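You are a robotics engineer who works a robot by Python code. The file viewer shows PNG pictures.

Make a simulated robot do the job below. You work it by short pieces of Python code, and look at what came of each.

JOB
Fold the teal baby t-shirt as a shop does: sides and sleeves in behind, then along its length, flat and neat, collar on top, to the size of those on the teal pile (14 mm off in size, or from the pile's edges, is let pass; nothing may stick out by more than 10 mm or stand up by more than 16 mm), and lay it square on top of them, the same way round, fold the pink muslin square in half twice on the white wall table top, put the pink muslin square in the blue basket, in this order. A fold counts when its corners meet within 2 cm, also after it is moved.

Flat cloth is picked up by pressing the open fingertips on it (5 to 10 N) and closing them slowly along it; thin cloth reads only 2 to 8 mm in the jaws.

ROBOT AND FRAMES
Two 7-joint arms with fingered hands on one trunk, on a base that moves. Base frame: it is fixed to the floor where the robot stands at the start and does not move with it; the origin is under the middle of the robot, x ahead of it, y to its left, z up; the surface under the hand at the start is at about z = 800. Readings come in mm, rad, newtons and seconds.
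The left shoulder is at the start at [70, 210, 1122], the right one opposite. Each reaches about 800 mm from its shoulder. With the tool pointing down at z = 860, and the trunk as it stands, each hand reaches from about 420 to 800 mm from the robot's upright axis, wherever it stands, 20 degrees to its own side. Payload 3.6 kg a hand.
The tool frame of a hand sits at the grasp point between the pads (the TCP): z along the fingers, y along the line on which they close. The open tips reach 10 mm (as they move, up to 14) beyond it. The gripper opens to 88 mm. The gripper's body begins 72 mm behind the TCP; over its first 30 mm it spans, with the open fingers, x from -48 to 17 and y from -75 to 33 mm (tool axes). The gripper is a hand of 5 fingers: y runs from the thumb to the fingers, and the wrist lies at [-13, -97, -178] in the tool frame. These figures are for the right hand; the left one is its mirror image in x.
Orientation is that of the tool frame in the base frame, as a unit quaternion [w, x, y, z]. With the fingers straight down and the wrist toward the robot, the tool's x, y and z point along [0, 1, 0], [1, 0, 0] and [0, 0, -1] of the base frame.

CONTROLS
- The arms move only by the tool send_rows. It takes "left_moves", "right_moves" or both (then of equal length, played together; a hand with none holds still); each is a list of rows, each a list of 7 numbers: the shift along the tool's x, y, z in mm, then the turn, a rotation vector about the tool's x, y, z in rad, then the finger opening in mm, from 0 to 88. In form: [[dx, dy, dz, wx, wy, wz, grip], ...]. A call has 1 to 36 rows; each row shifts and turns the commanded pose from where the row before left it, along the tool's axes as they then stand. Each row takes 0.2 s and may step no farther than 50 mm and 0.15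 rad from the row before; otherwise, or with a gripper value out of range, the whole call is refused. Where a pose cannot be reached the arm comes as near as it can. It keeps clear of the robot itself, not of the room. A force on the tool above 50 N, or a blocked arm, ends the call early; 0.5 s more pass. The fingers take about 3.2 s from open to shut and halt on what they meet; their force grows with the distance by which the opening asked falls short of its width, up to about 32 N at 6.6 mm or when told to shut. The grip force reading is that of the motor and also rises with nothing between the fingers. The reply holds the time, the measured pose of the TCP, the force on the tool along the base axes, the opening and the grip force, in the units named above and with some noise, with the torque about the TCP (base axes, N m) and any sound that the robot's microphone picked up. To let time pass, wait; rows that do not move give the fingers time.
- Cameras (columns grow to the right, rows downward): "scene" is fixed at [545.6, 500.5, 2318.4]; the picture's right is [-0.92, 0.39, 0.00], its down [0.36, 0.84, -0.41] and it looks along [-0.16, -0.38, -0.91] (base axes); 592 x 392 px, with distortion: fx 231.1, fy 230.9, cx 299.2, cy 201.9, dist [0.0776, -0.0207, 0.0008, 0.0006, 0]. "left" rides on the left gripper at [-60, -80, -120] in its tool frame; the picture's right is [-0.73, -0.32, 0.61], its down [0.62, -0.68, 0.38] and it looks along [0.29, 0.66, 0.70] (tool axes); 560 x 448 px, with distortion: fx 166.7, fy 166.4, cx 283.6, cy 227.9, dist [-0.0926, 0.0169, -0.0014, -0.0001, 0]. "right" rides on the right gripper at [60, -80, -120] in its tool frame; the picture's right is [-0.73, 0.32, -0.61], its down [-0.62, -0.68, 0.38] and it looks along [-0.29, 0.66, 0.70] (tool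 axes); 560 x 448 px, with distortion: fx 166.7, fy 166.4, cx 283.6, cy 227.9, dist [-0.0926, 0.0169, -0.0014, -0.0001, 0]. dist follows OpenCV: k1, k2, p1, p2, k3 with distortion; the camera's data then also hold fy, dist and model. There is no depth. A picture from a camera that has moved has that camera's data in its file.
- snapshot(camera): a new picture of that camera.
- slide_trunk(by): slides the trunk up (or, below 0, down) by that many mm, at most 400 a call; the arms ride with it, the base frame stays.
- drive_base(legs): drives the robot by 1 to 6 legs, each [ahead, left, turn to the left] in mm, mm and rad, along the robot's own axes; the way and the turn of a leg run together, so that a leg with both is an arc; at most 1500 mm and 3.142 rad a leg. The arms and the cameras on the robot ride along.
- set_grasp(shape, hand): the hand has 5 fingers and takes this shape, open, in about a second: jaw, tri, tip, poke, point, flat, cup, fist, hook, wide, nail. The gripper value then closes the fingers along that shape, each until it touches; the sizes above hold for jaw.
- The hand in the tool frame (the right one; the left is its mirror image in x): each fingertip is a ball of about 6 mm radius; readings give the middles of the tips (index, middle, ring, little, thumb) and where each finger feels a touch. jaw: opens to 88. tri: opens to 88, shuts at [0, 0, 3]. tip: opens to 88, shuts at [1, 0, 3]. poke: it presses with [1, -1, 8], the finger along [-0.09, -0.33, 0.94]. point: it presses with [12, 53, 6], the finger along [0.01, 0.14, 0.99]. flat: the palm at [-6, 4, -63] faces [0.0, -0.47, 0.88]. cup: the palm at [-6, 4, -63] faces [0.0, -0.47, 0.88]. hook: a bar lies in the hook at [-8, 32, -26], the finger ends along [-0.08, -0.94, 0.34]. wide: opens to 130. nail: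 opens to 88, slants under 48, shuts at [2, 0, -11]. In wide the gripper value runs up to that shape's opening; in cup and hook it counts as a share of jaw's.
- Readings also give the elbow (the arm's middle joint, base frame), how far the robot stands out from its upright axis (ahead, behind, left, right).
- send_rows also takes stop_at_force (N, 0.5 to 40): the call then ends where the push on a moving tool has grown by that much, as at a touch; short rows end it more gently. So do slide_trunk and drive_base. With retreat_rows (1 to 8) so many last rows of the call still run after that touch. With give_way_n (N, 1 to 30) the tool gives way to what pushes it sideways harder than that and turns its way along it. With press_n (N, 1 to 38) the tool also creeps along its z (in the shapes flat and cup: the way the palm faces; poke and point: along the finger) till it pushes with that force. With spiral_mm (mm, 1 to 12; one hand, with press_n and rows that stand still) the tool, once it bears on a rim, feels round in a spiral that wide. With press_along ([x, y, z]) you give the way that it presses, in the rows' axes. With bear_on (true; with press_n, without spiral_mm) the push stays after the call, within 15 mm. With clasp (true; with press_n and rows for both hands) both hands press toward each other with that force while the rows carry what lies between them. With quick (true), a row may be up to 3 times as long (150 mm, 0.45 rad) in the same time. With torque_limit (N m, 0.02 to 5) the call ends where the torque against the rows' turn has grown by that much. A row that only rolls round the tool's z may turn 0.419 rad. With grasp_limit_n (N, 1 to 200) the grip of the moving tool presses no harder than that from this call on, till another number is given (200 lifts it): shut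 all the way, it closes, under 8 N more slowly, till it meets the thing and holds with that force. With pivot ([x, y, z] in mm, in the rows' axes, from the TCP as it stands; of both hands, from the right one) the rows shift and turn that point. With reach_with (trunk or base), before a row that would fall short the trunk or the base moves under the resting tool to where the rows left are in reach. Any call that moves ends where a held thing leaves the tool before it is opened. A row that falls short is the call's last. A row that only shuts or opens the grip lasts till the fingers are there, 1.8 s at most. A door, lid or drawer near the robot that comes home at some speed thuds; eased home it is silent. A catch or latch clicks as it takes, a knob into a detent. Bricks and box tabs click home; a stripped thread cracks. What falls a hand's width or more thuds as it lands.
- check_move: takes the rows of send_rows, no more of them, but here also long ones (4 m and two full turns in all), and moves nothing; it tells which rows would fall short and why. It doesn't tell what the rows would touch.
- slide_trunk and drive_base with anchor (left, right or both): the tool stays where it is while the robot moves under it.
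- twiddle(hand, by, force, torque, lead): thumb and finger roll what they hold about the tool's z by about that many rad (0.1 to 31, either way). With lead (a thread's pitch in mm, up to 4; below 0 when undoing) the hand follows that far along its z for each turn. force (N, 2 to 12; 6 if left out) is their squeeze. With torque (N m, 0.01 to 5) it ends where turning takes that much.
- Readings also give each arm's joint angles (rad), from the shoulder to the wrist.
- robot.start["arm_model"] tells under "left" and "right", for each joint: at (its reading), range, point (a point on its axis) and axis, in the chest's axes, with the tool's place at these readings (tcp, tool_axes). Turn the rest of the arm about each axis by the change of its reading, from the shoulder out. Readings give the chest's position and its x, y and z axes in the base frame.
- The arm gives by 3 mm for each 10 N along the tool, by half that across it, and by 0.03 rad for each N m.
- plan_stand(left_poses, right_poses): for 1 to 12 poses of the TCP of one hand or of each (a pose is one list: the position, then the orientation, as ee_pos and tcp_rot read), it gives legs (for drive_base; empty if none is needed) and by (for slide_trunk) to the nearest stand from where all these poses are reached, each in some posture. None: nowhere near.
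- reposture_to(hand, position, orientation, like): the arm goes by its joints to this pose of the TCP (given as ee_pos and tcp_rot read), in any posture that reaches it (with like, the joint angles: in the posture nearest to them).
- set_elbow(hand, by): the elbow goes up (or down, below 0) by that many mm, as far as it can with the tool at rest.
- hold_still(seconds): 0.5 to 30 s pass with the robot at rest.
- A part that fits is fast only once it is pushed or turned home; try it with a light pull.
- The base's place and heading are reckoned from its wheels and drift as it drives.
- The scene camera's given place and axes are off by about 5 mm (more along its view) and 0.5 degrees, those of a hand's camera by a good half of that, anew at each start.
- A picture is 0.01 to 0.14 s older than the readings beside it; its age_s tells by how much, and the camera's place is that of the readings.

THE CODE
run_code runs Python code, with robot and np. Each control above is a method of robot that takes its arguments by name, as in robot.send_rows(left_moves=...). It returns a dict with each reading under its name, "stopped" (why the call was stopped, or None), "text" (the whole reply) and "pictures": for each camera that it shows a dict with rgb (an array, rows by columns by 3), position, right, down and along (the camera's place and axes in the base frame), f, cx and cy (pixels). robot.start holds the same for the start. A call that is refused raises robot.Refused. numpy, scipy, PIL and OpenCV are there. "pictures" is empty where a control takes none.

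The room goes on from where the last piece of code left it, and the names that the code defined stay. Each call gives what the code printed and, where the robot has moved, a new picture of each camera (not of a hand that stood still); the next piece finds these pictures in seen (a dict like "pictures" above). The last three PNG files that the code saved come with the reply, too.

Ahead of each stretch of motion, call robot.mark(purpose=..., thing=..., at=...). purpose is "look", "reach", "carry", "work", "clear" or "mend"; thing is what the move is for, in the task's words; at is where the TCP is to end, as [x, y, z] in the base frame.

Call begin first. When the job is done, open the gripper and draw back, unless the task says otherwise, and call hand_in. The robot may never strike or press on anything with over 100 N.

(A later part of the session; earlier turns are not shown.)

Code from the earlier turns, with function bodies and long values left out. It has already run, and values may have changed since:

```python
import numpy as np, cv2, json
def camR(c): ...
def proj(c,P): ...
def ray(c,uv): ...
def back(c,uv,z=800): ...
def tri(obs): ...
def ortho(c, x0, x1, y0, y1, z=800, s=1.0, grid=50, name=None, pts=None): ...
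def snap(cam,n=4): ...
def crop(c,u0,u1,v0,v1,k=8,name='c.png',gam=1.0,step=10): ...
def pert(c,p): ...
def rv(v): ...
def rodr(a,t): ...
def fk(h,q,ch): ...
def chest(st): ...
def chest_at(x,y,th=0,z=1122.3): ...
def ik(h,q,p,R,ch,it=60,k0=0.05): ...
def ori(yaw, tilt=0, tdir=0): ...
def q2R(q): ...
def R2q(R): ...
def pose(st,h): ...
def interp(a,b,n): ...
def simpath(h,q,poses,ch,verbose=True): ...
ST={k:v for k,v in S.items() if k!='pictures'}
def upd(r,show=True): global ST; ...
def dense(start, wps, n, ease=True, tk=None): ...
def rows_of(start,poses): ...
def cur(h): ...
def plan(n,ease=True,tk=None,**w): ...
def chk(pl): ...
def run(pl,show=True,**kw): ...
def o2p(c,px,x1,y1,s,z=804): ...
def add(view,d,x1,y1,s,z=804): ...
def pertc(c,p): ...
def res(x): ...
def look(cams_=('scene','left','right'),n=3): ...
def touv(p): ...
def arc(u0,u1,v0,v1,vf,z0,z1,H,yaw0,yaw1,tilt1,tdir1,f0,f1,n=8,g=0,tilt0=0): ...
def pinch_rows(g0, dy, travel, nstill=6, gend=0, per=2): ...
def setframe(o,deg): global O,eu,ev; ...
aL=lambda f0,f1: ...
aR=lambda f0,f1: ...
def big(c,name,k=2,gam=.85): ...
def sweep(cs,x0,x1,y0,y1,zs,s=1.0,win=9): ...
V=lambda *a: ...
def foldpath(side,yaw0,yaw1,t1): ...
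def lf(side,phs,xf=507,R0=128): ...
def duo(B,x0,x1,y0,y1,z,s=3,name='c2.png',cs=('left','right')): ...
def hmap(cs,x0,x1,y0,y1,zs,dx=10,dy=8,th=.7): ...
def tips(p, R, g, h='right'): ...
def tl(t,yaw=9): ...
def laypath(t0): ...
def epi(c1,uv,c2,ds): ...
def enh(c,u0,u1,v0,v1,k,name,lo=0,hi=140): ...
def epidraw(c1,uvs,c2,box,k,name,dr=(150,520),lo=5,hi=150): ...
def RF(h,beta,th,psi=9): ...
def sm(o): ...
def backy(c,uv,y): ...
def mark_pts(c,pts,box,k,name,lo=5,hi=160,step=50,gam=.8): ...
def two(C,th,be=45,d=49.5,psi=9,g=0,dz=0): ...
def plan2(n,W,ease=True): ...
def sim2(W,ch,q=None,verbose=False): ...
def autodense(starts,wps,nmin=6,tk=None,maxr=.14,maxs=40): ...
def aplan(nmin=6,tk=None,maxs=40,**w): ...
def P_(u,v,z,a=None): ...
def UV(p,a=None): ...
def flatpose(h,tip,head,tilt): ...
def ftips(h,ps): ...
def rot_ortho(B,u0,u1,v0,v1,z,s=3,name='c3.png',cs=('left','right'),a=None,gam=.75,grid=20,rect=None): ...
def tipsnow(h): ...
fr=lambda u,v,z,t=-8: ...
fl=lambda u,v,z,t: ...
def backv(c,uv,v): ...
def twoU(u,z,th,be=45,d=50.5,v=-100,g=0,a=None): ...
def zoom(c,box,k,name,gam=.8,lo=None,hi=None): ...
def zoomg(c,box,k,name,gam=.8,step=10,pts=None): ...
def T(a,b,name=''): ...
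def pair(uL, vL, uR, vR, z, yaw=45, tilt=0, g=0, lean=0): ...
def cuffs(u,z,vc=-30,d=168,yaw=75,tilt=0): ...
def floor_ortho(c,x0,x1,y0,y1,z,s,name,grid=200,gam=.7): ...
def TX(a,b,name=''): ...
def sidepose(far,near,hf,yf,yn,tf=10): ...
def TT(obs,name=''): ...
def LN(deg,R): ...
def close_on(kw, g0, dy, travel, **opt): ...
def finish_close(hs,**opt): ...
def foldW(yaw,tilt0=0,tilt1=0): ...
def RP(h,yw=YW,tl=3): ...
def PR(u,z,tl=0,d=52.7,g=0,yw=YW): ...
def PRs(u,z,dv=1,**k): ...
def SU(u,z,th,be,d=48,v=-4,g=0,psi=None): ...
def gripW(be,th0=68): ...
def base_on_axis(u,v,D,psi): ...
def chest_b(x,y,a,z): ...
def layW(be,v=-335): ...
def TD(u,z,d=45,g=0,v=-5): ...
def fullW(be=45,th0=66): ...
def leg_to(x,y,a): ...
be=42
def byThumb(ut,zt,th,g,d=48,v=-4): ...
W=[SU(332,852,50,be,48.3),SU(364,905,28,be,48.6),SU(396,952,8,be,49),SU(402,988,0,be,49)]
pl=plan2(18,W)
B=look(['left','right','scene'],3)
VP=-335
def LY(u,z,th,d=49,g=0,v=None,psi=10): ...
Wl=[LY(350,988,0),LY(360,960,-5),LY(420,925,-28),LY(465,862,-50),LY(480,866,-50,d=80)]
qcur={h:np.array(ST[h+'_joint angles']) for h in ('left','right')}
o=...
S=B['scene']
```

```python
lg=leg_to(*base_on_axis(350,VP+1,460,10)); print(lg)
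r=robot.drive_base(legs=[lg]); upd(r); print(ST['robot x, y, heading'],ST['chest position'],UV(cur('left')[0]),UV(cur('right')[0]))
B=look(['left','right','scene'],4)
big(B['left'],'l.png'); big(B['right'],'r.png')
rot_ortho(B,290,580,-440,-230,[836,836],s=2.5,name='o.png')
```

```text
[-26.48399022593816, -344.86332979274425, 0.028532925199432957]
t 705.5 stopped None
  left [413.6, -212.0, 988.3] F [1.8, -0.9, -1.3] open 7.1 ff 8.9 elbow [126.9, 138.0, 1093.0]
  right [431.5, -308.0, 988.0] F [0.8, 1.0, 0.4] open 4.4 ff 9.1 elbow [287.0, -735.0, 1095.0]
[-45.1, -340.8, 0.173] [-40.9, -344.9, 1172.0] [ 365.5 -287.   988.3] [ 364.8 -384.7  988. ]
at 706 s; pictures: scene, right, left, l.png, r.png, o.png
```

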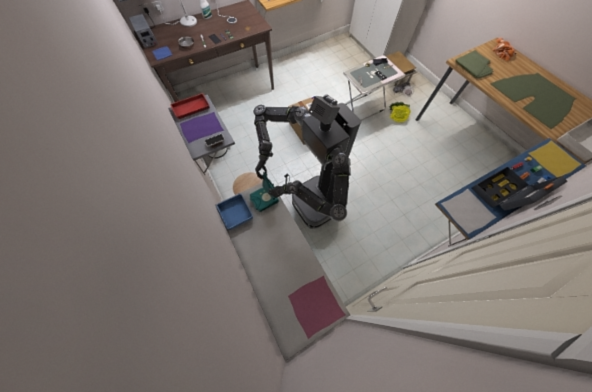

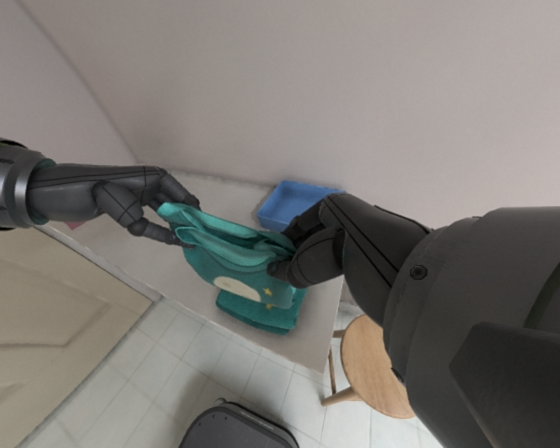

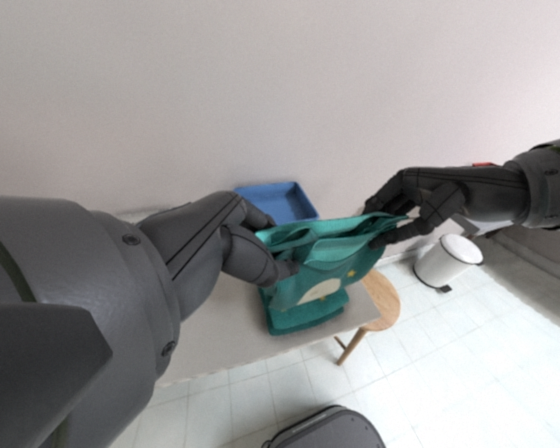

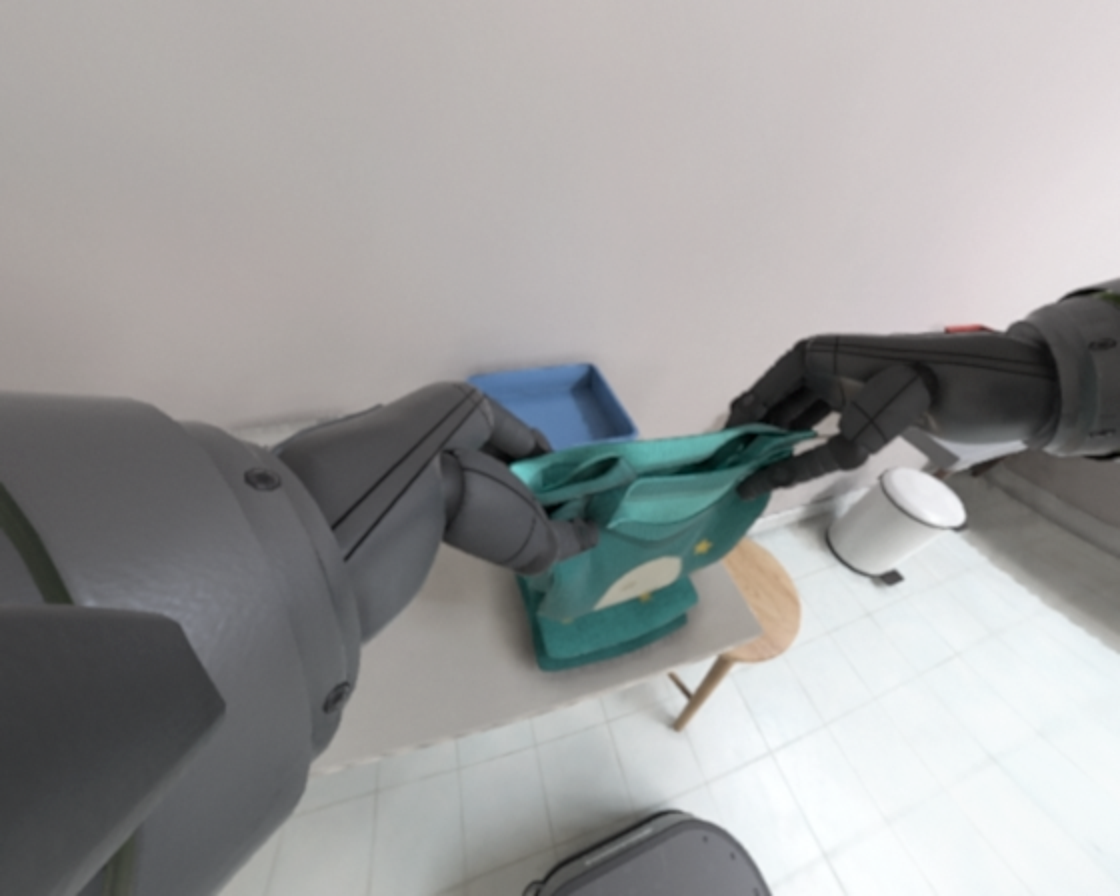

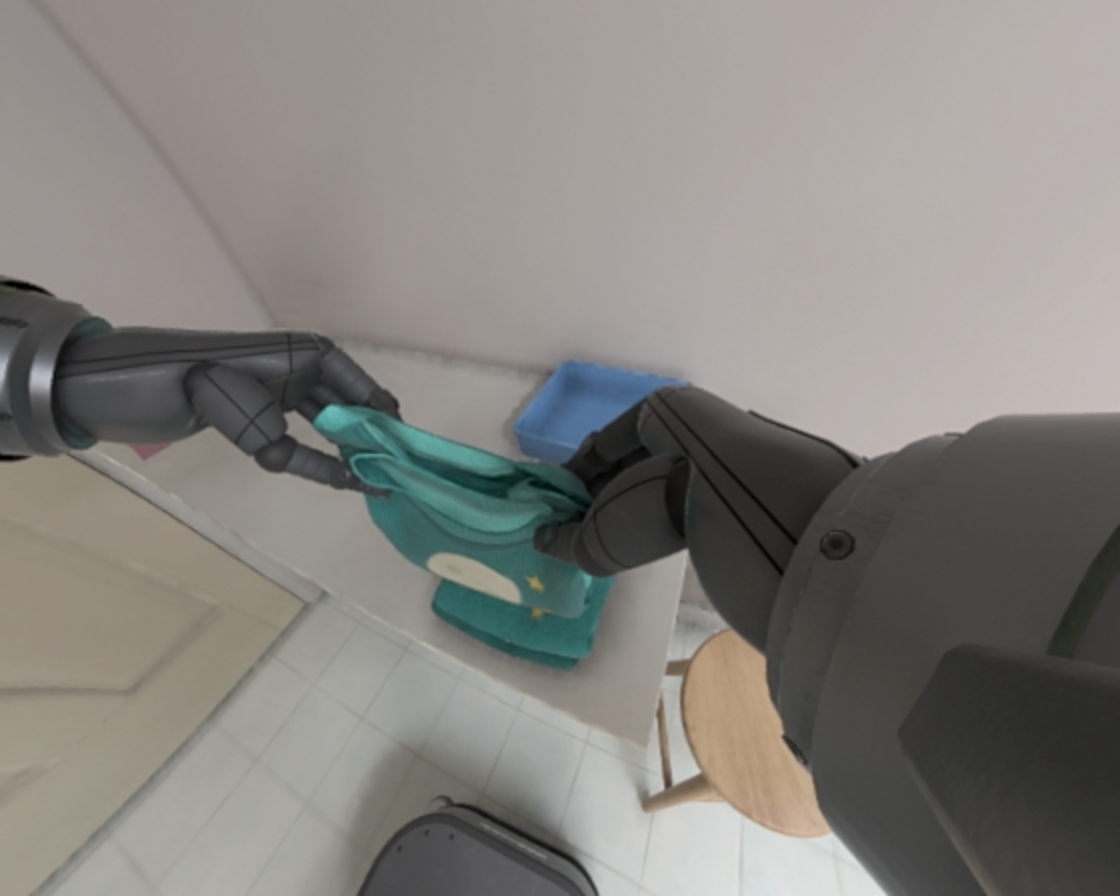

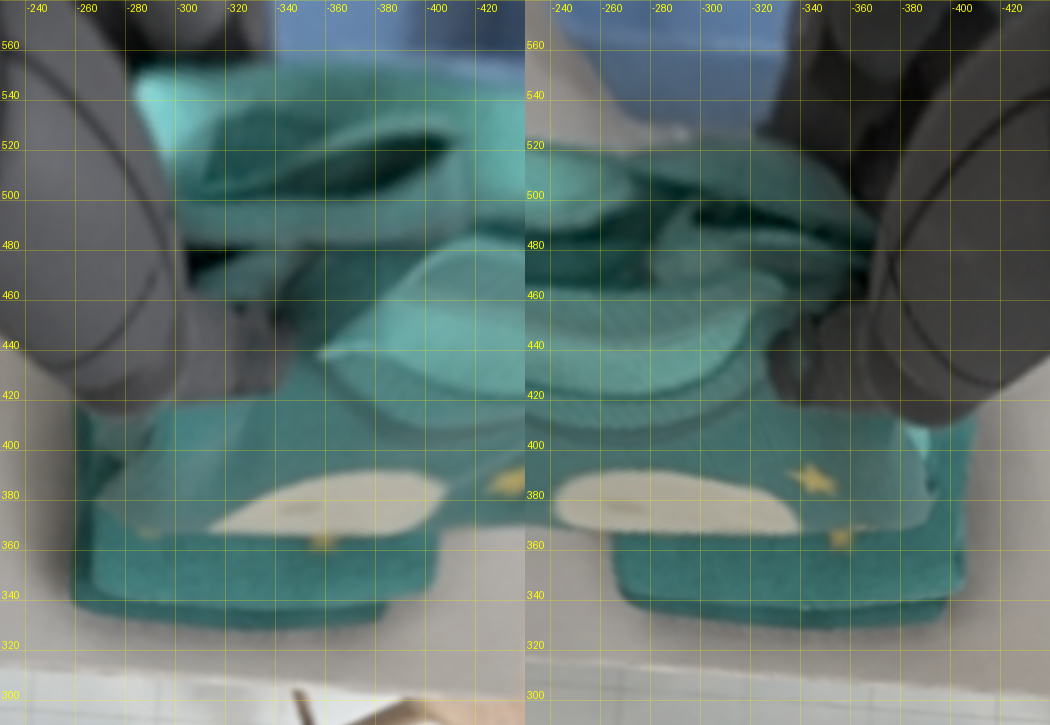

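```python
def LY(u,z,th,d=49,g=0,dv=0,psi=10): return SU(u,z,th,be,d,-335.3+(u-345)*-0.0175+dv,g,psi)
W=[LY(349,984,-12),LY(353,964,-22),LY(385,946,-31),LY(410,925,-37)]
pl=plan2(16,W); chk(pl); run(pl)
B=look(['left','right','scene'],4)
big(B['left'],'l.png'); big(B['right'],'r.png')
rot_ortho(B,290,480,-440,-230,[840,840],s=2.6,name='o.png')
```

```text
left_moves max step 14.6 rot 0.077
right_moves max step 14.6 rot 0.077
every row is in reach
left fingertips at the last pose, as now bent (base frame): [[466.0, -208.0, 921.0], [458.0, -198.0, 913.0], [449.0, -187.0, 911.0], [446.0, -172.0, 910.0], [449.0, -206.0, 930.0]]
right fingertips at the last pose, as now bent (base frame): [[480.0, -293.0, 922.0], [478.0, -304.0, 913.0], [470.0, -317.0, 911.0], [474.0, -334.0, 910.0], [465.0, -300.0, 929.0]]
t 709.4 stopped None
  left [458.4, -203.3, 925.2] F [1.6, -1.7, -2.2] open 7.1 ff 9.0 elbow [191.0, 91.0, 1087.0]
  right [475.1, -299.6, 925.5] F [0.8, 0.6, 1.8] open 4.4 ff 8.9 elbow [328.0, -670.0, 1089.0]
  err left [0.2 0.5 0.2] deg 0.2
  err right [-0.1  0.7  0.5] deg 0.4
at 710 s; pictures: scene, right, left, l.png, r.png, o.png
```

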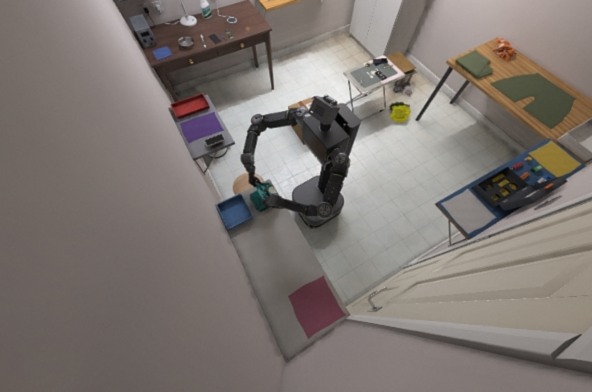

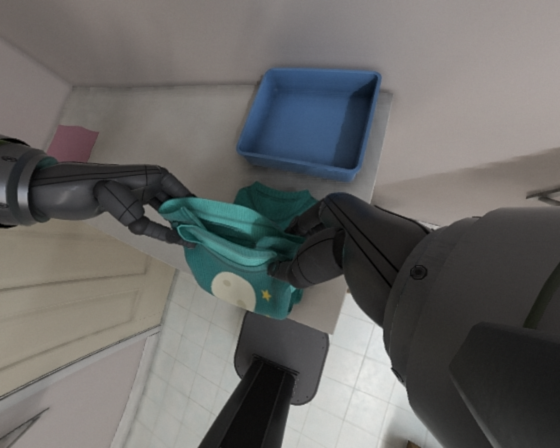

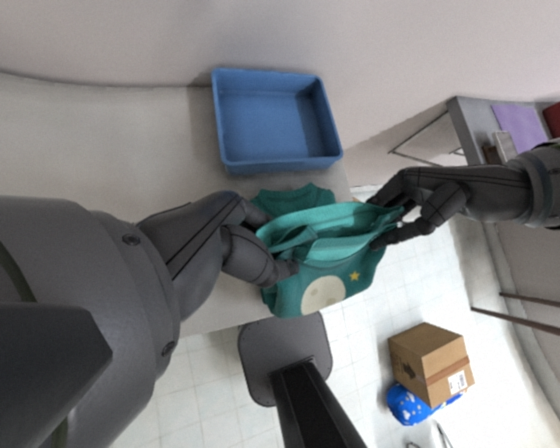

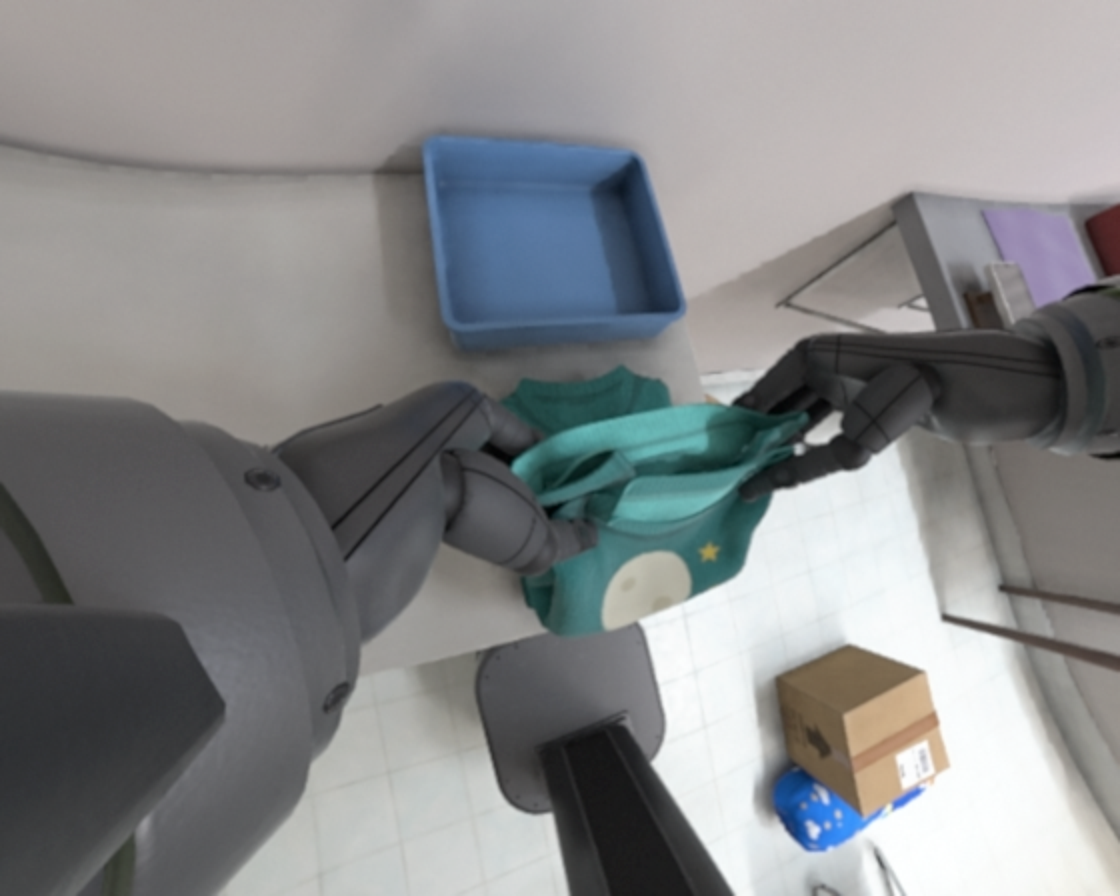

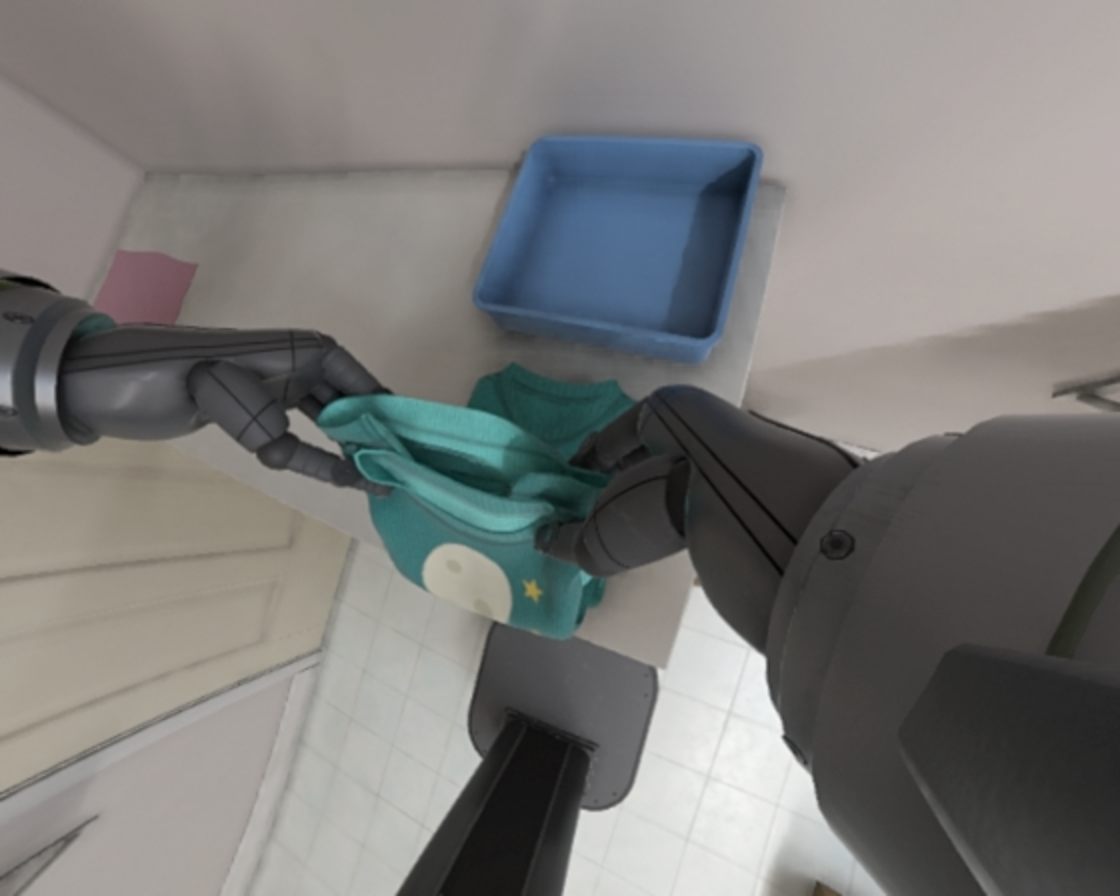

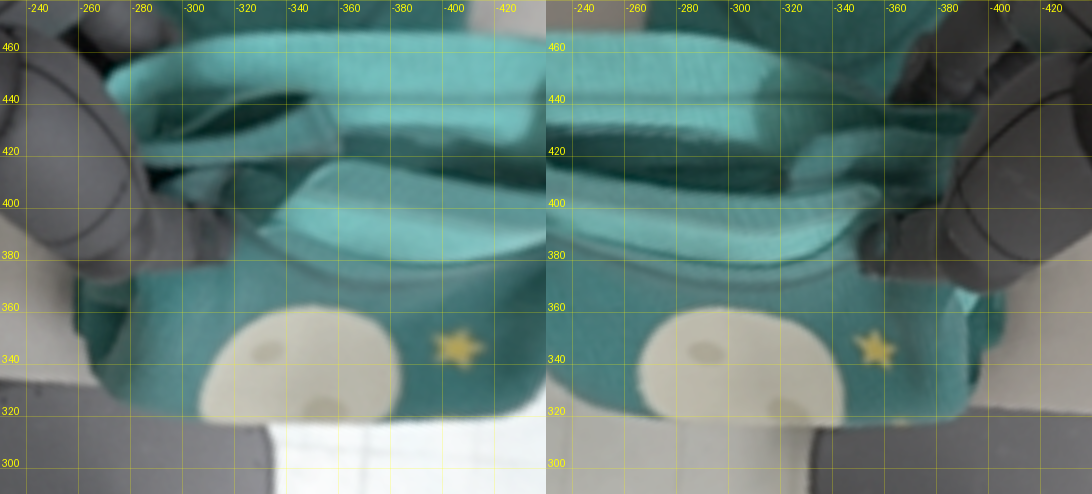

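```python
zoomg(B['left'],(250,240,400,330),7,'z1.png',gam=.7); zoomg(B['right'],(170,240,320,330),7,'z2.png',gam=.7)
L,Rr=B['left'],B['right']
TT([(L,(354.5,275.5)),(Rr,(266.3,295.2))],'star')
TT([(L,(314.2,292)),(Rr,(227,283.3))],'upper crater')
TT([(L,(330,301)),(Rr,(241,303))],'lower crater')
TT([(L,(312,182.5)),(Rr,(307.5,189.5))],'pile R neck')
TT([(L,(261.5,189)),(Rr,(256.5,181.5))],'pile L neck')
print(UV(L['position']),UV(Rr['position']))
zoomg(B['scene'],(225,160,305,225),12,'z3.png')
```

```text
star [ 363. -372.  893.] [[0.2, 0.5], [0.2, -0.6]]
upper crater [ 359. -318.  886.] [[0.1, 0.3], [0.1, -0.3]]
lower crater [ 338. -338.  877.] [[0.1, 0.3], [0.1, -0.3]]
pile R neck [ 510. -382.  834.] [[-0.0, -0.1], [-0.0, 0.1]]
pile L neck [ 512. -296.  835.] [[0.1, 0.4], [0.0, -0.3]]
[ 423.9 -251.4 1076.5] [ 421.3 -419.8 1075.5]
at 710 s; pictures: z1.png, z2.png, z3.png
```

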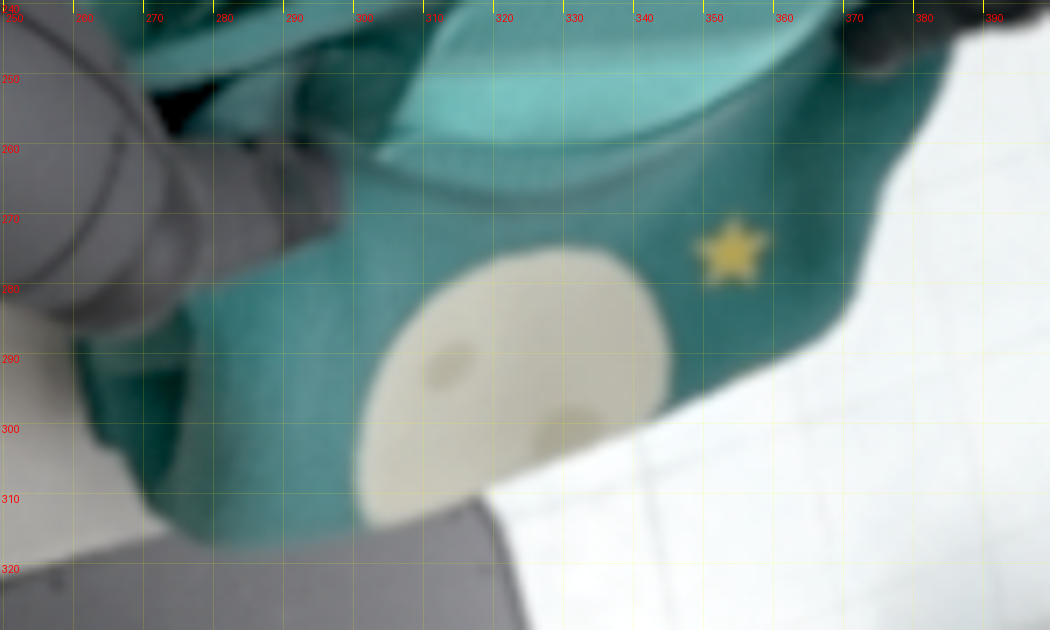

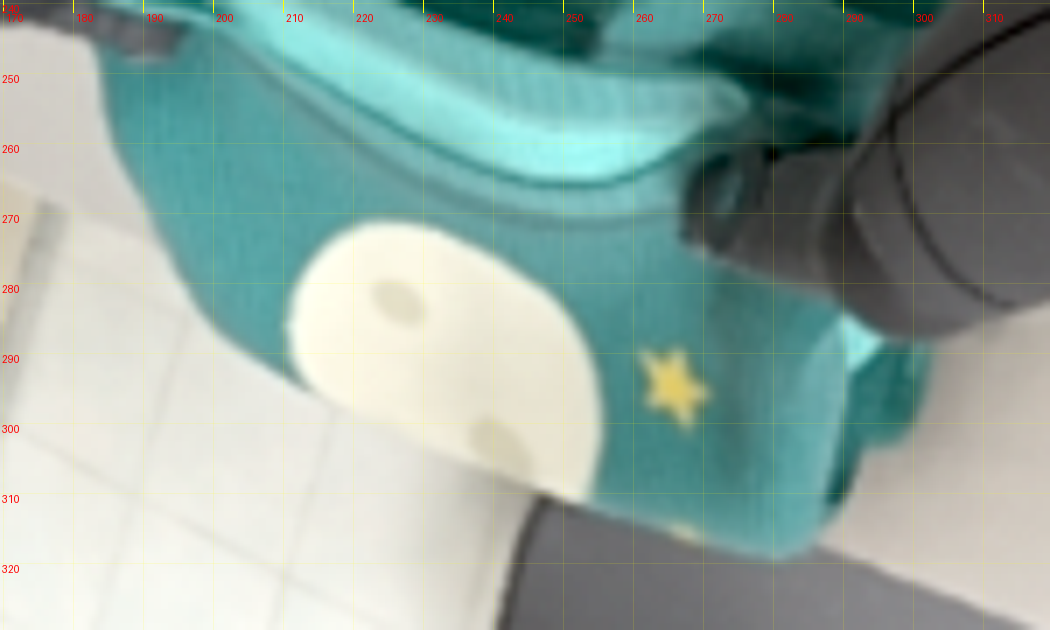

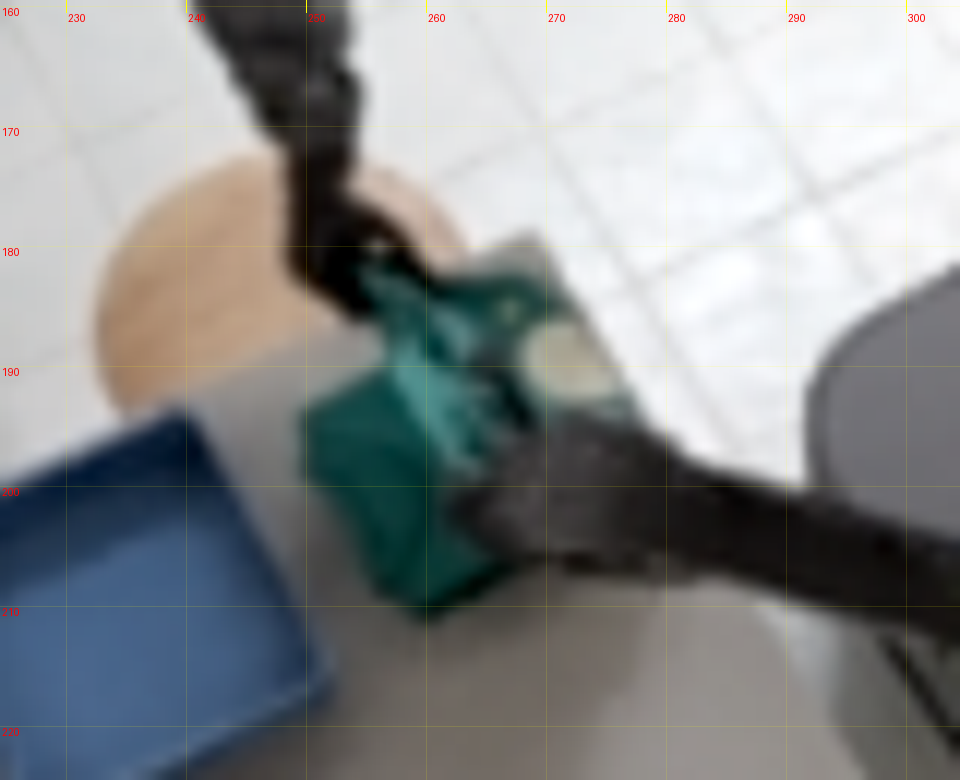

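```python
W=[LY(432,908,-42),LY(450,890,-46)]
pl=plan2(8,W); chk(pl); run(pl)
B=look(['left','right','scene'],4)
zoomg(B['left'],(240,180,420,360),6,'z1.png',gam=.7); zoomg(B['right'],(150,180,330,360),6,'z2.png',gam=.7)
rot_ortho(B,290,540,-440,-230,[850,850],s=2.6,name='o.png')
```

```text
left_moves max step 11.2 rot 0.035
right_moves max step 11.3 rot 0.035
every row is in reach
left fingertips at the last pose, as now bent (base frame): [[504.0, -201.0, 885.0], [495.0, -192.0, 878.0], [486.0, -182.0, 876.0], [483.0, -166.0, 876.0], [489.0, -200.0, 896.0]]
right fingertips at the last pose, as now bent (base frame): [[519.0, -287.0, 885.0], [515.0, -298.0, 877.0], [508.0, -311.0, 876.0], [511.0, -328.0, 875.0], [505.0, -295.0, 895.0]]
t 711.5 stopped None
  left [497.7, -197.1, 889.4] F [2.1, -2.0, -2.6] open 7.1 ff 8.9 elbow [224.0, 46.0, 1072.0]
  right [514.8, -293.1, 889.1] F [1.5, 0.8, 1.2] open 4.4 ff 9.3 elbow [343.0, -617.0, 1074.0]
  err left [ 0.1 -0.3 -0.6] deg 0.2
  err right [ 0.2  0.2 -0.9] deg 0.3
at 713 s; pictures: scene, right, left, z1.png, z2.png, o.png
```

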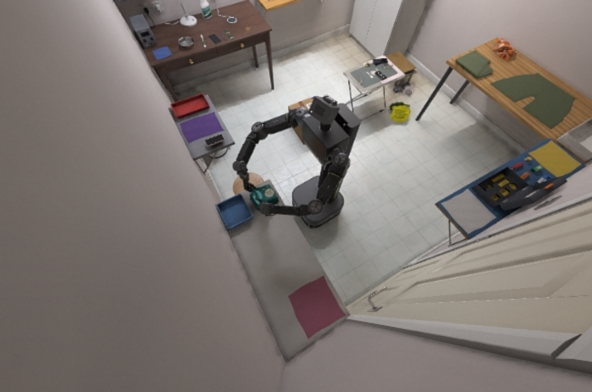

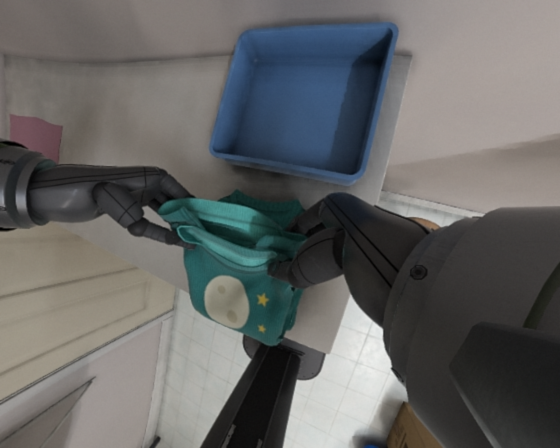

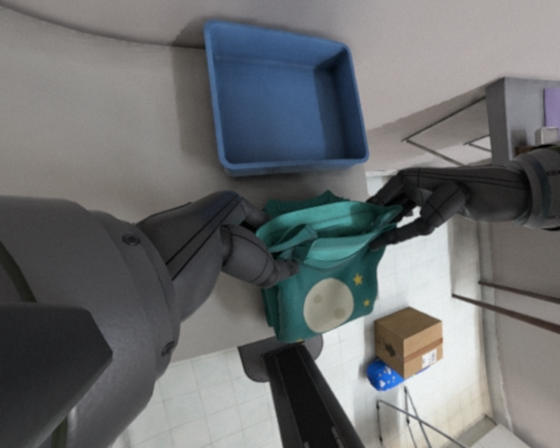

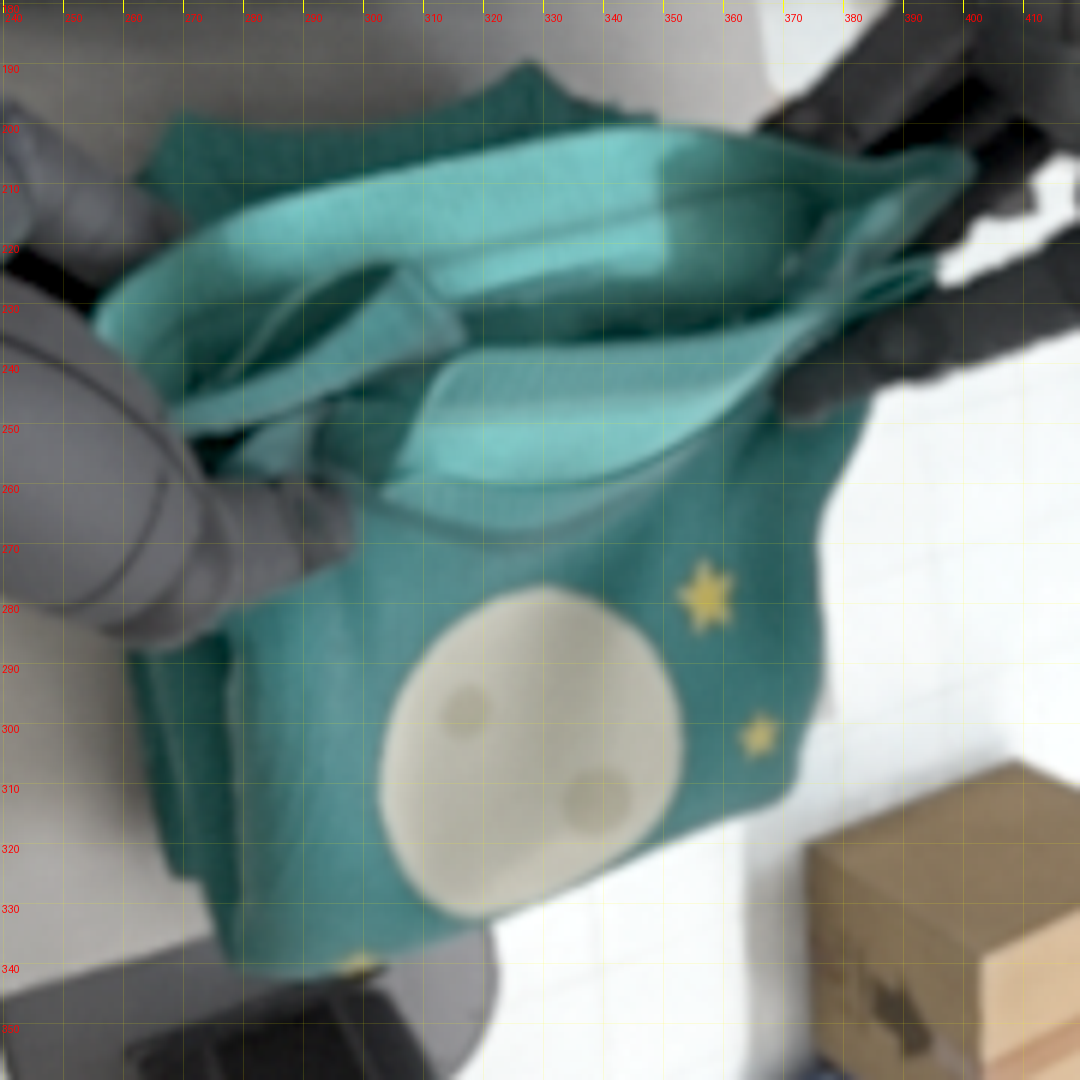

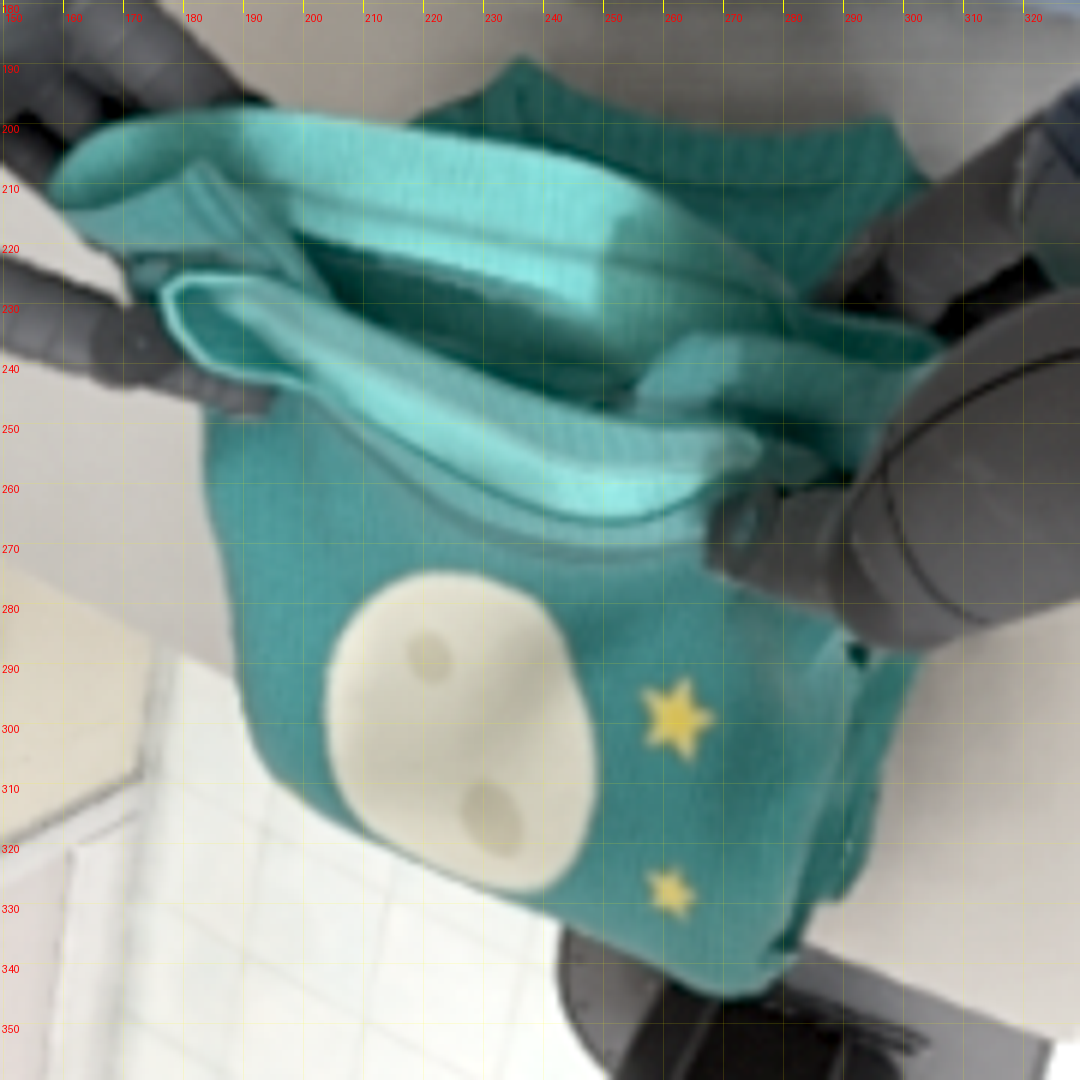

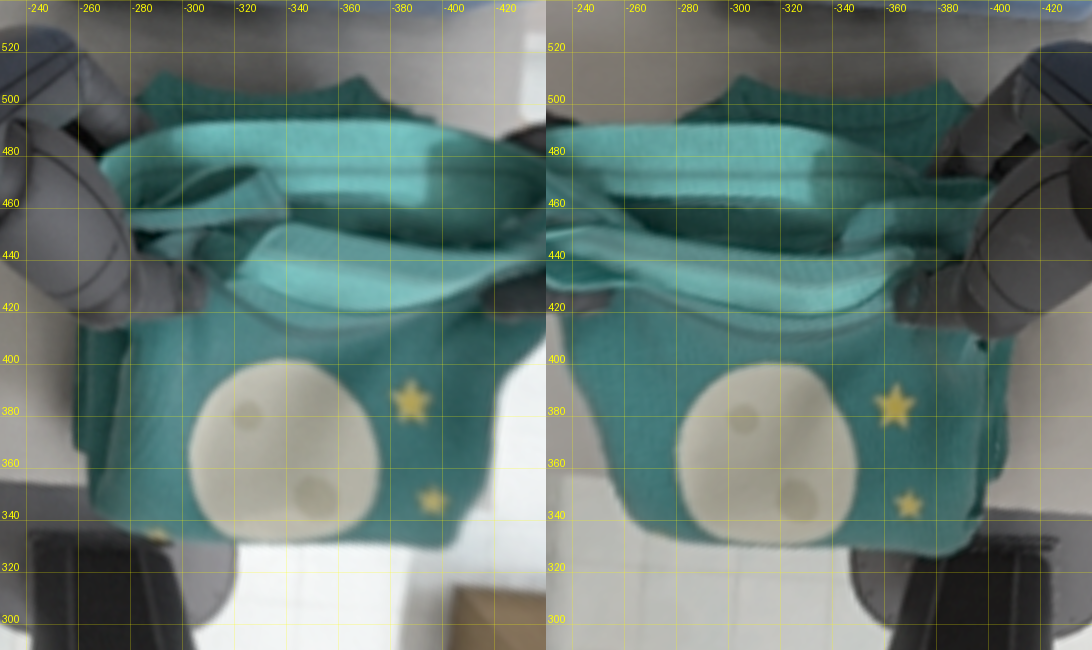

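```python
L,Rr=B['left'],B['right']
TT([(L,(357.5,279)),(Rr,(262.2,299.2))],'star (ref 425,-373)')
TT([(L,(366,302.3)),(Rr,(261.2,328.3))],'small star (ref 394,-381)')
TT([(L,(317.2,298)),(Rr,(221,289))],'upper crater (ref 415,-313)')
TT([(L,(338.7,313)),(Rr,(231.5,316))],'lower crater (ref 391,-335)')
TT([(L,(329,277.5)),(Rr,(226,275))],'moon top')
for z in (860,865,870): print(z,UV(back(L,np.array([300,340.]),z)).round())
print(UV(L['position']),UV(Rr['position']))
zoomg(B['scene'],(235,170,295,220),16,'z3.png')
```

```text
star (ref 425,-373) [ 397. -372.  873.] [[0.3, 0.6], [0.2, -0.7]]
small star (ref 394,-381) [ 366. -377.  876.] [[0.3, 0.5], [0.2, -0.7]]
upper crater (ref 415,-313) [ 390. -318.  869.] [[0.2, 0.6], [0.2, -0.5]]
lower crater (ref 391,-335) [ 365. -339.  873.] [[0.3, 0.6], [0.3, -0.6]]
moon top [ 415. -330.  883.] [[0.2, 0.6], [0.2, -0.6]]
860 [[ 342. -290.  860.]]
865 [[ 346. -289.  865.]]
870 [[ 350. -288.  870.]]
[ 487.3 -252.5 1036.8] [ 484.6 -421.2 1036.1]
at 713 s; pictures: z3.png
```

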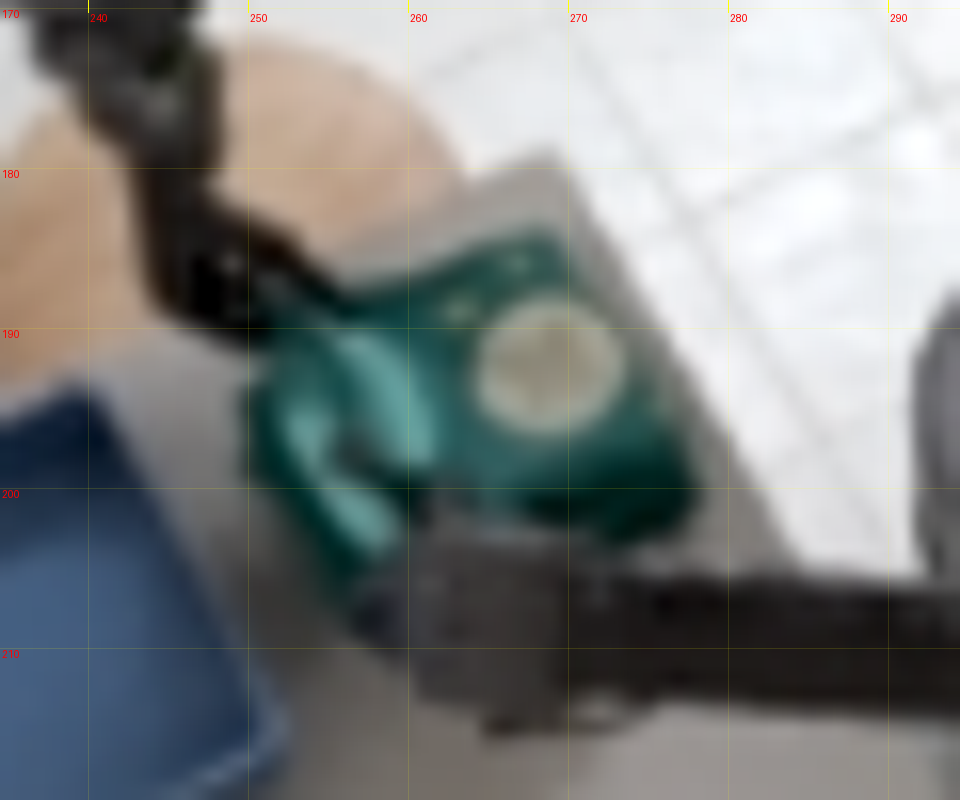

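```python
zoomg(B['left'],(195,10,385,190),5,'z1.png',gam=.7); zoomg(B['right'],(200,10,410,190),5,'z2.png',gam=.7)
TT([(L,(221,163)),(Rr,(211,151))],'rim FL'); TT([(L,(366,159)),(Rr,(356,179))],'rim FR')
TT([(L,(290,166)),(Rr,(280,169))],'rim mid')
TT([(L,(304,262)),(Rr,(177,228))],'neck L?')
for th_ in (-50,-46):
    w=LY(479,864,th_); print(th_,UV(tips(*w['right'])).round().tolist())
    p,R,_=w['right']; print([UV(p+R@V(*x)).round().tolist() for x in ((15,35,-50),(15,30,-90),(-45,30,-60),(-20,35,-50))])
```

```text
rim FL [ 562. -249.  842.] [[0.2, 1.1], [-0.0, -0.9]]
rim FR [ 543. -443.  845.] [[0.0, 1.4], [0.4, -1.8]]
rim mid [ 557. -342.  806.] [[0.2, 1.8], [0.1, -1.8]]
neck L? [ 455. -293.  920.] [[-1.2, -4.9], [-1.7, 3.9]]
-50 [[482.0, -381.0, 860.0], [476.0, -391.0, 854.0], [470.0, -403.0, 849.0], [470.0, -420.0, 848.0], [473.0, -385.0, 869.0]]
[[536.0, -410.0, 868.0], [555.0, -437.0, 890.0], [507.0, -461.0, 850.0], [518.0, -436.0, 852.0]]
-46 [[483.0, -381.0, 860.0], [476.0, -391.0, 854.0], [472.0, -403.0, 848.0], [472.0, -420.0, 847.0], [472.0, -385.0, 868.0]]
[[536.0, -410.0, 872.0], [553.0, -437.0, 896.0], [508.0, -461.0, 852.0], [519.0, -436.0, 855.0]]
at 713 s; pictures: z1.png, z2.png
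```

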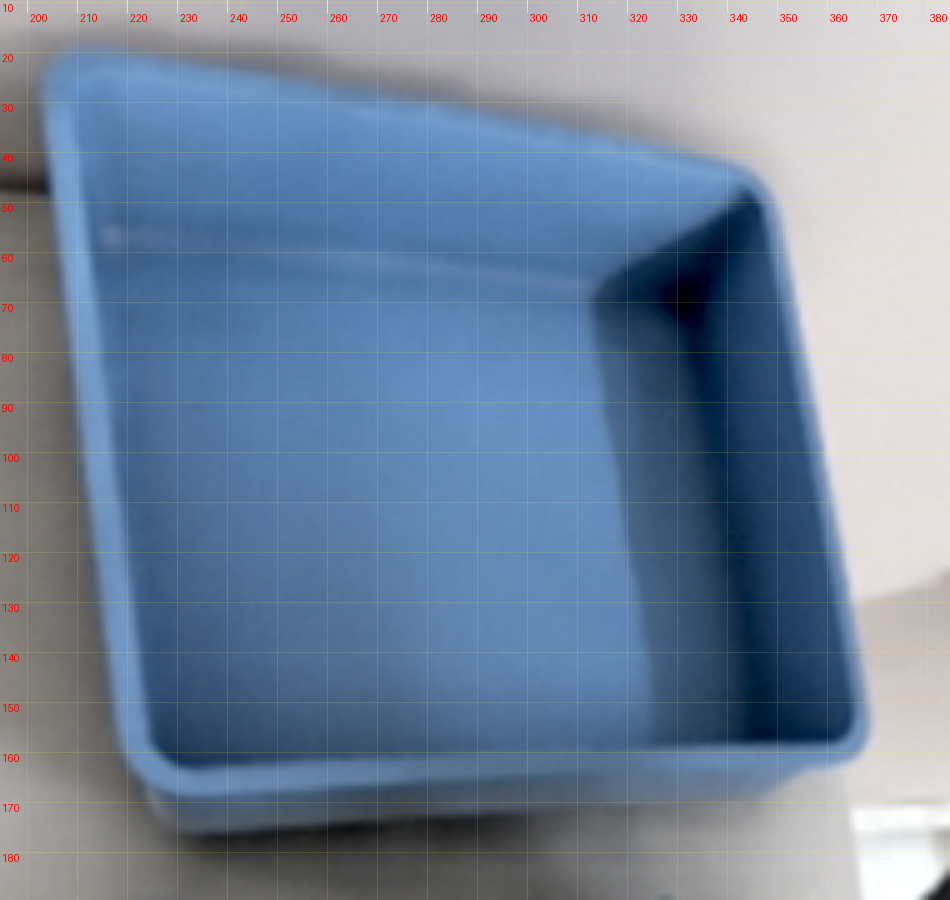

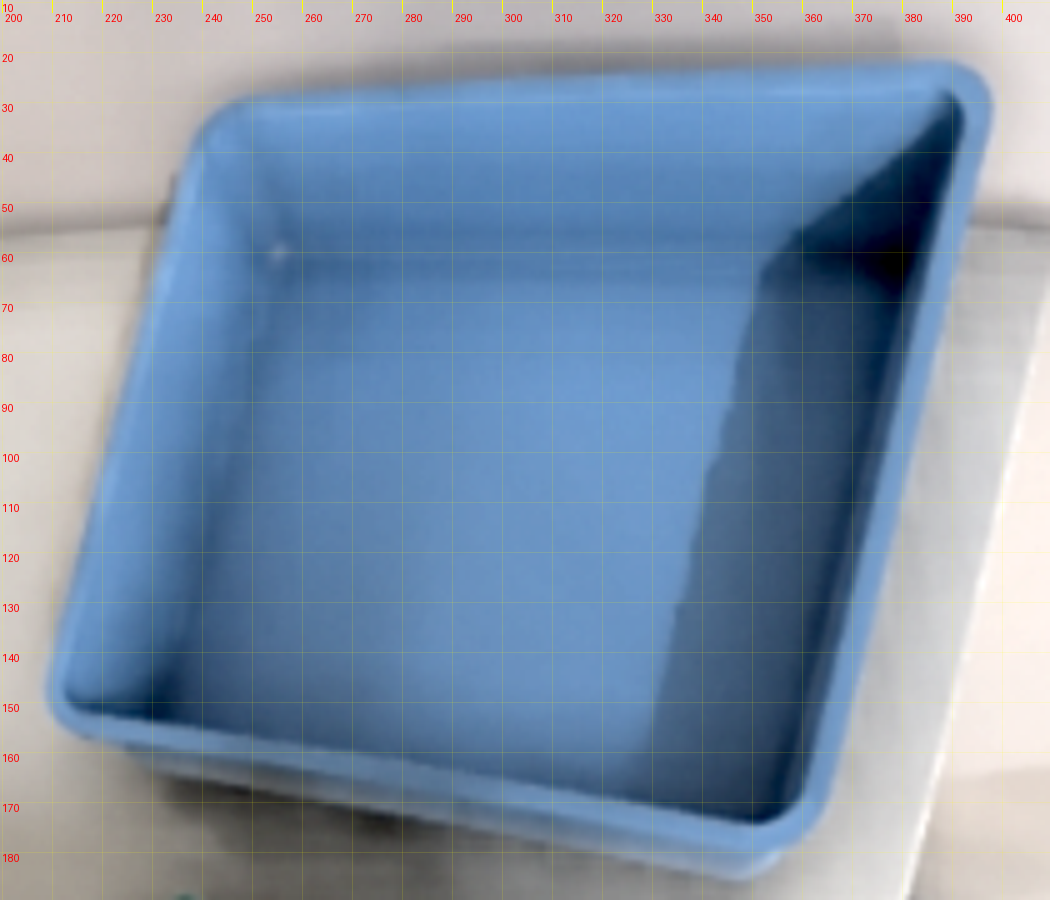

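```python
TT([(L,(226,161)),(Rr,(213.5,150))],'rim FL in'); TT([(L,(363.5,157)),(Rr,(356.5,173))],'rim FR in')
W=[LY(466,876,-48),LY(479,864,-49)]
pl=plan2(7,W); chk(pl); run(pl)
B=look(['left','right','scene'],4); L,Rr=B['left'],B['right']
zoomg(B['left'],(240,180,420,370),5,'z1.png',gam=.7); zoomg(B['right'],(150,180,330,370),5,'z2.png',gam=.7)
zoomg(B['scene'],(235,170,295,220),16,'z3.png')
```

```text
rim FL in [ 562. -254.  844.] [[0.2, 1.0], [-0.0, -0.9]]
rim FR in [ 549. -443.  842.] [[-0.0, 0.2], [0.1, -0.3]]
left_moves max step 9.5 rot 0.014
right_moves max step 9.4 rot 0.014
every row is in reach
left fingertips at the last pose, as now bent (base frame): [[532.0, -196.0, 859.0], [523.0, -187.0, 853.0], [514.0, -176.0, 851.0], [510.0, -161.0, 851.0], [518.0, -194.0, 871.0]]
right fingertips at the last pose, as now bent (base frame): [[547.0, -282.0, 860.0], [543.0, -293.0, 852.0], [535.0, -307.0, 852.0], [538.0, -323.0, 850.0], [534.0, -290.0, 870.0]]
t 718.8 stopped None
  left [526.0, -191.7, 864.1] F [1.3, -1.8, -2.0] open 4.4 ff 6.4 elbow [247.0, 4.0, 1067.0]
  right [542.8, -288.9, 864.2] F [1.2, 0.8, 1.7] open 3.1 ff 4.0 elbow [350.0, -570.0, 1067.0]
  err left [-0.1  0.1  0.1] deg 0.4
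  err right [-0.3 -0.6  0.2] deg 0.3
at 720 s; pictures: scene, right, left, z1.png, z2.png, z3.png
```

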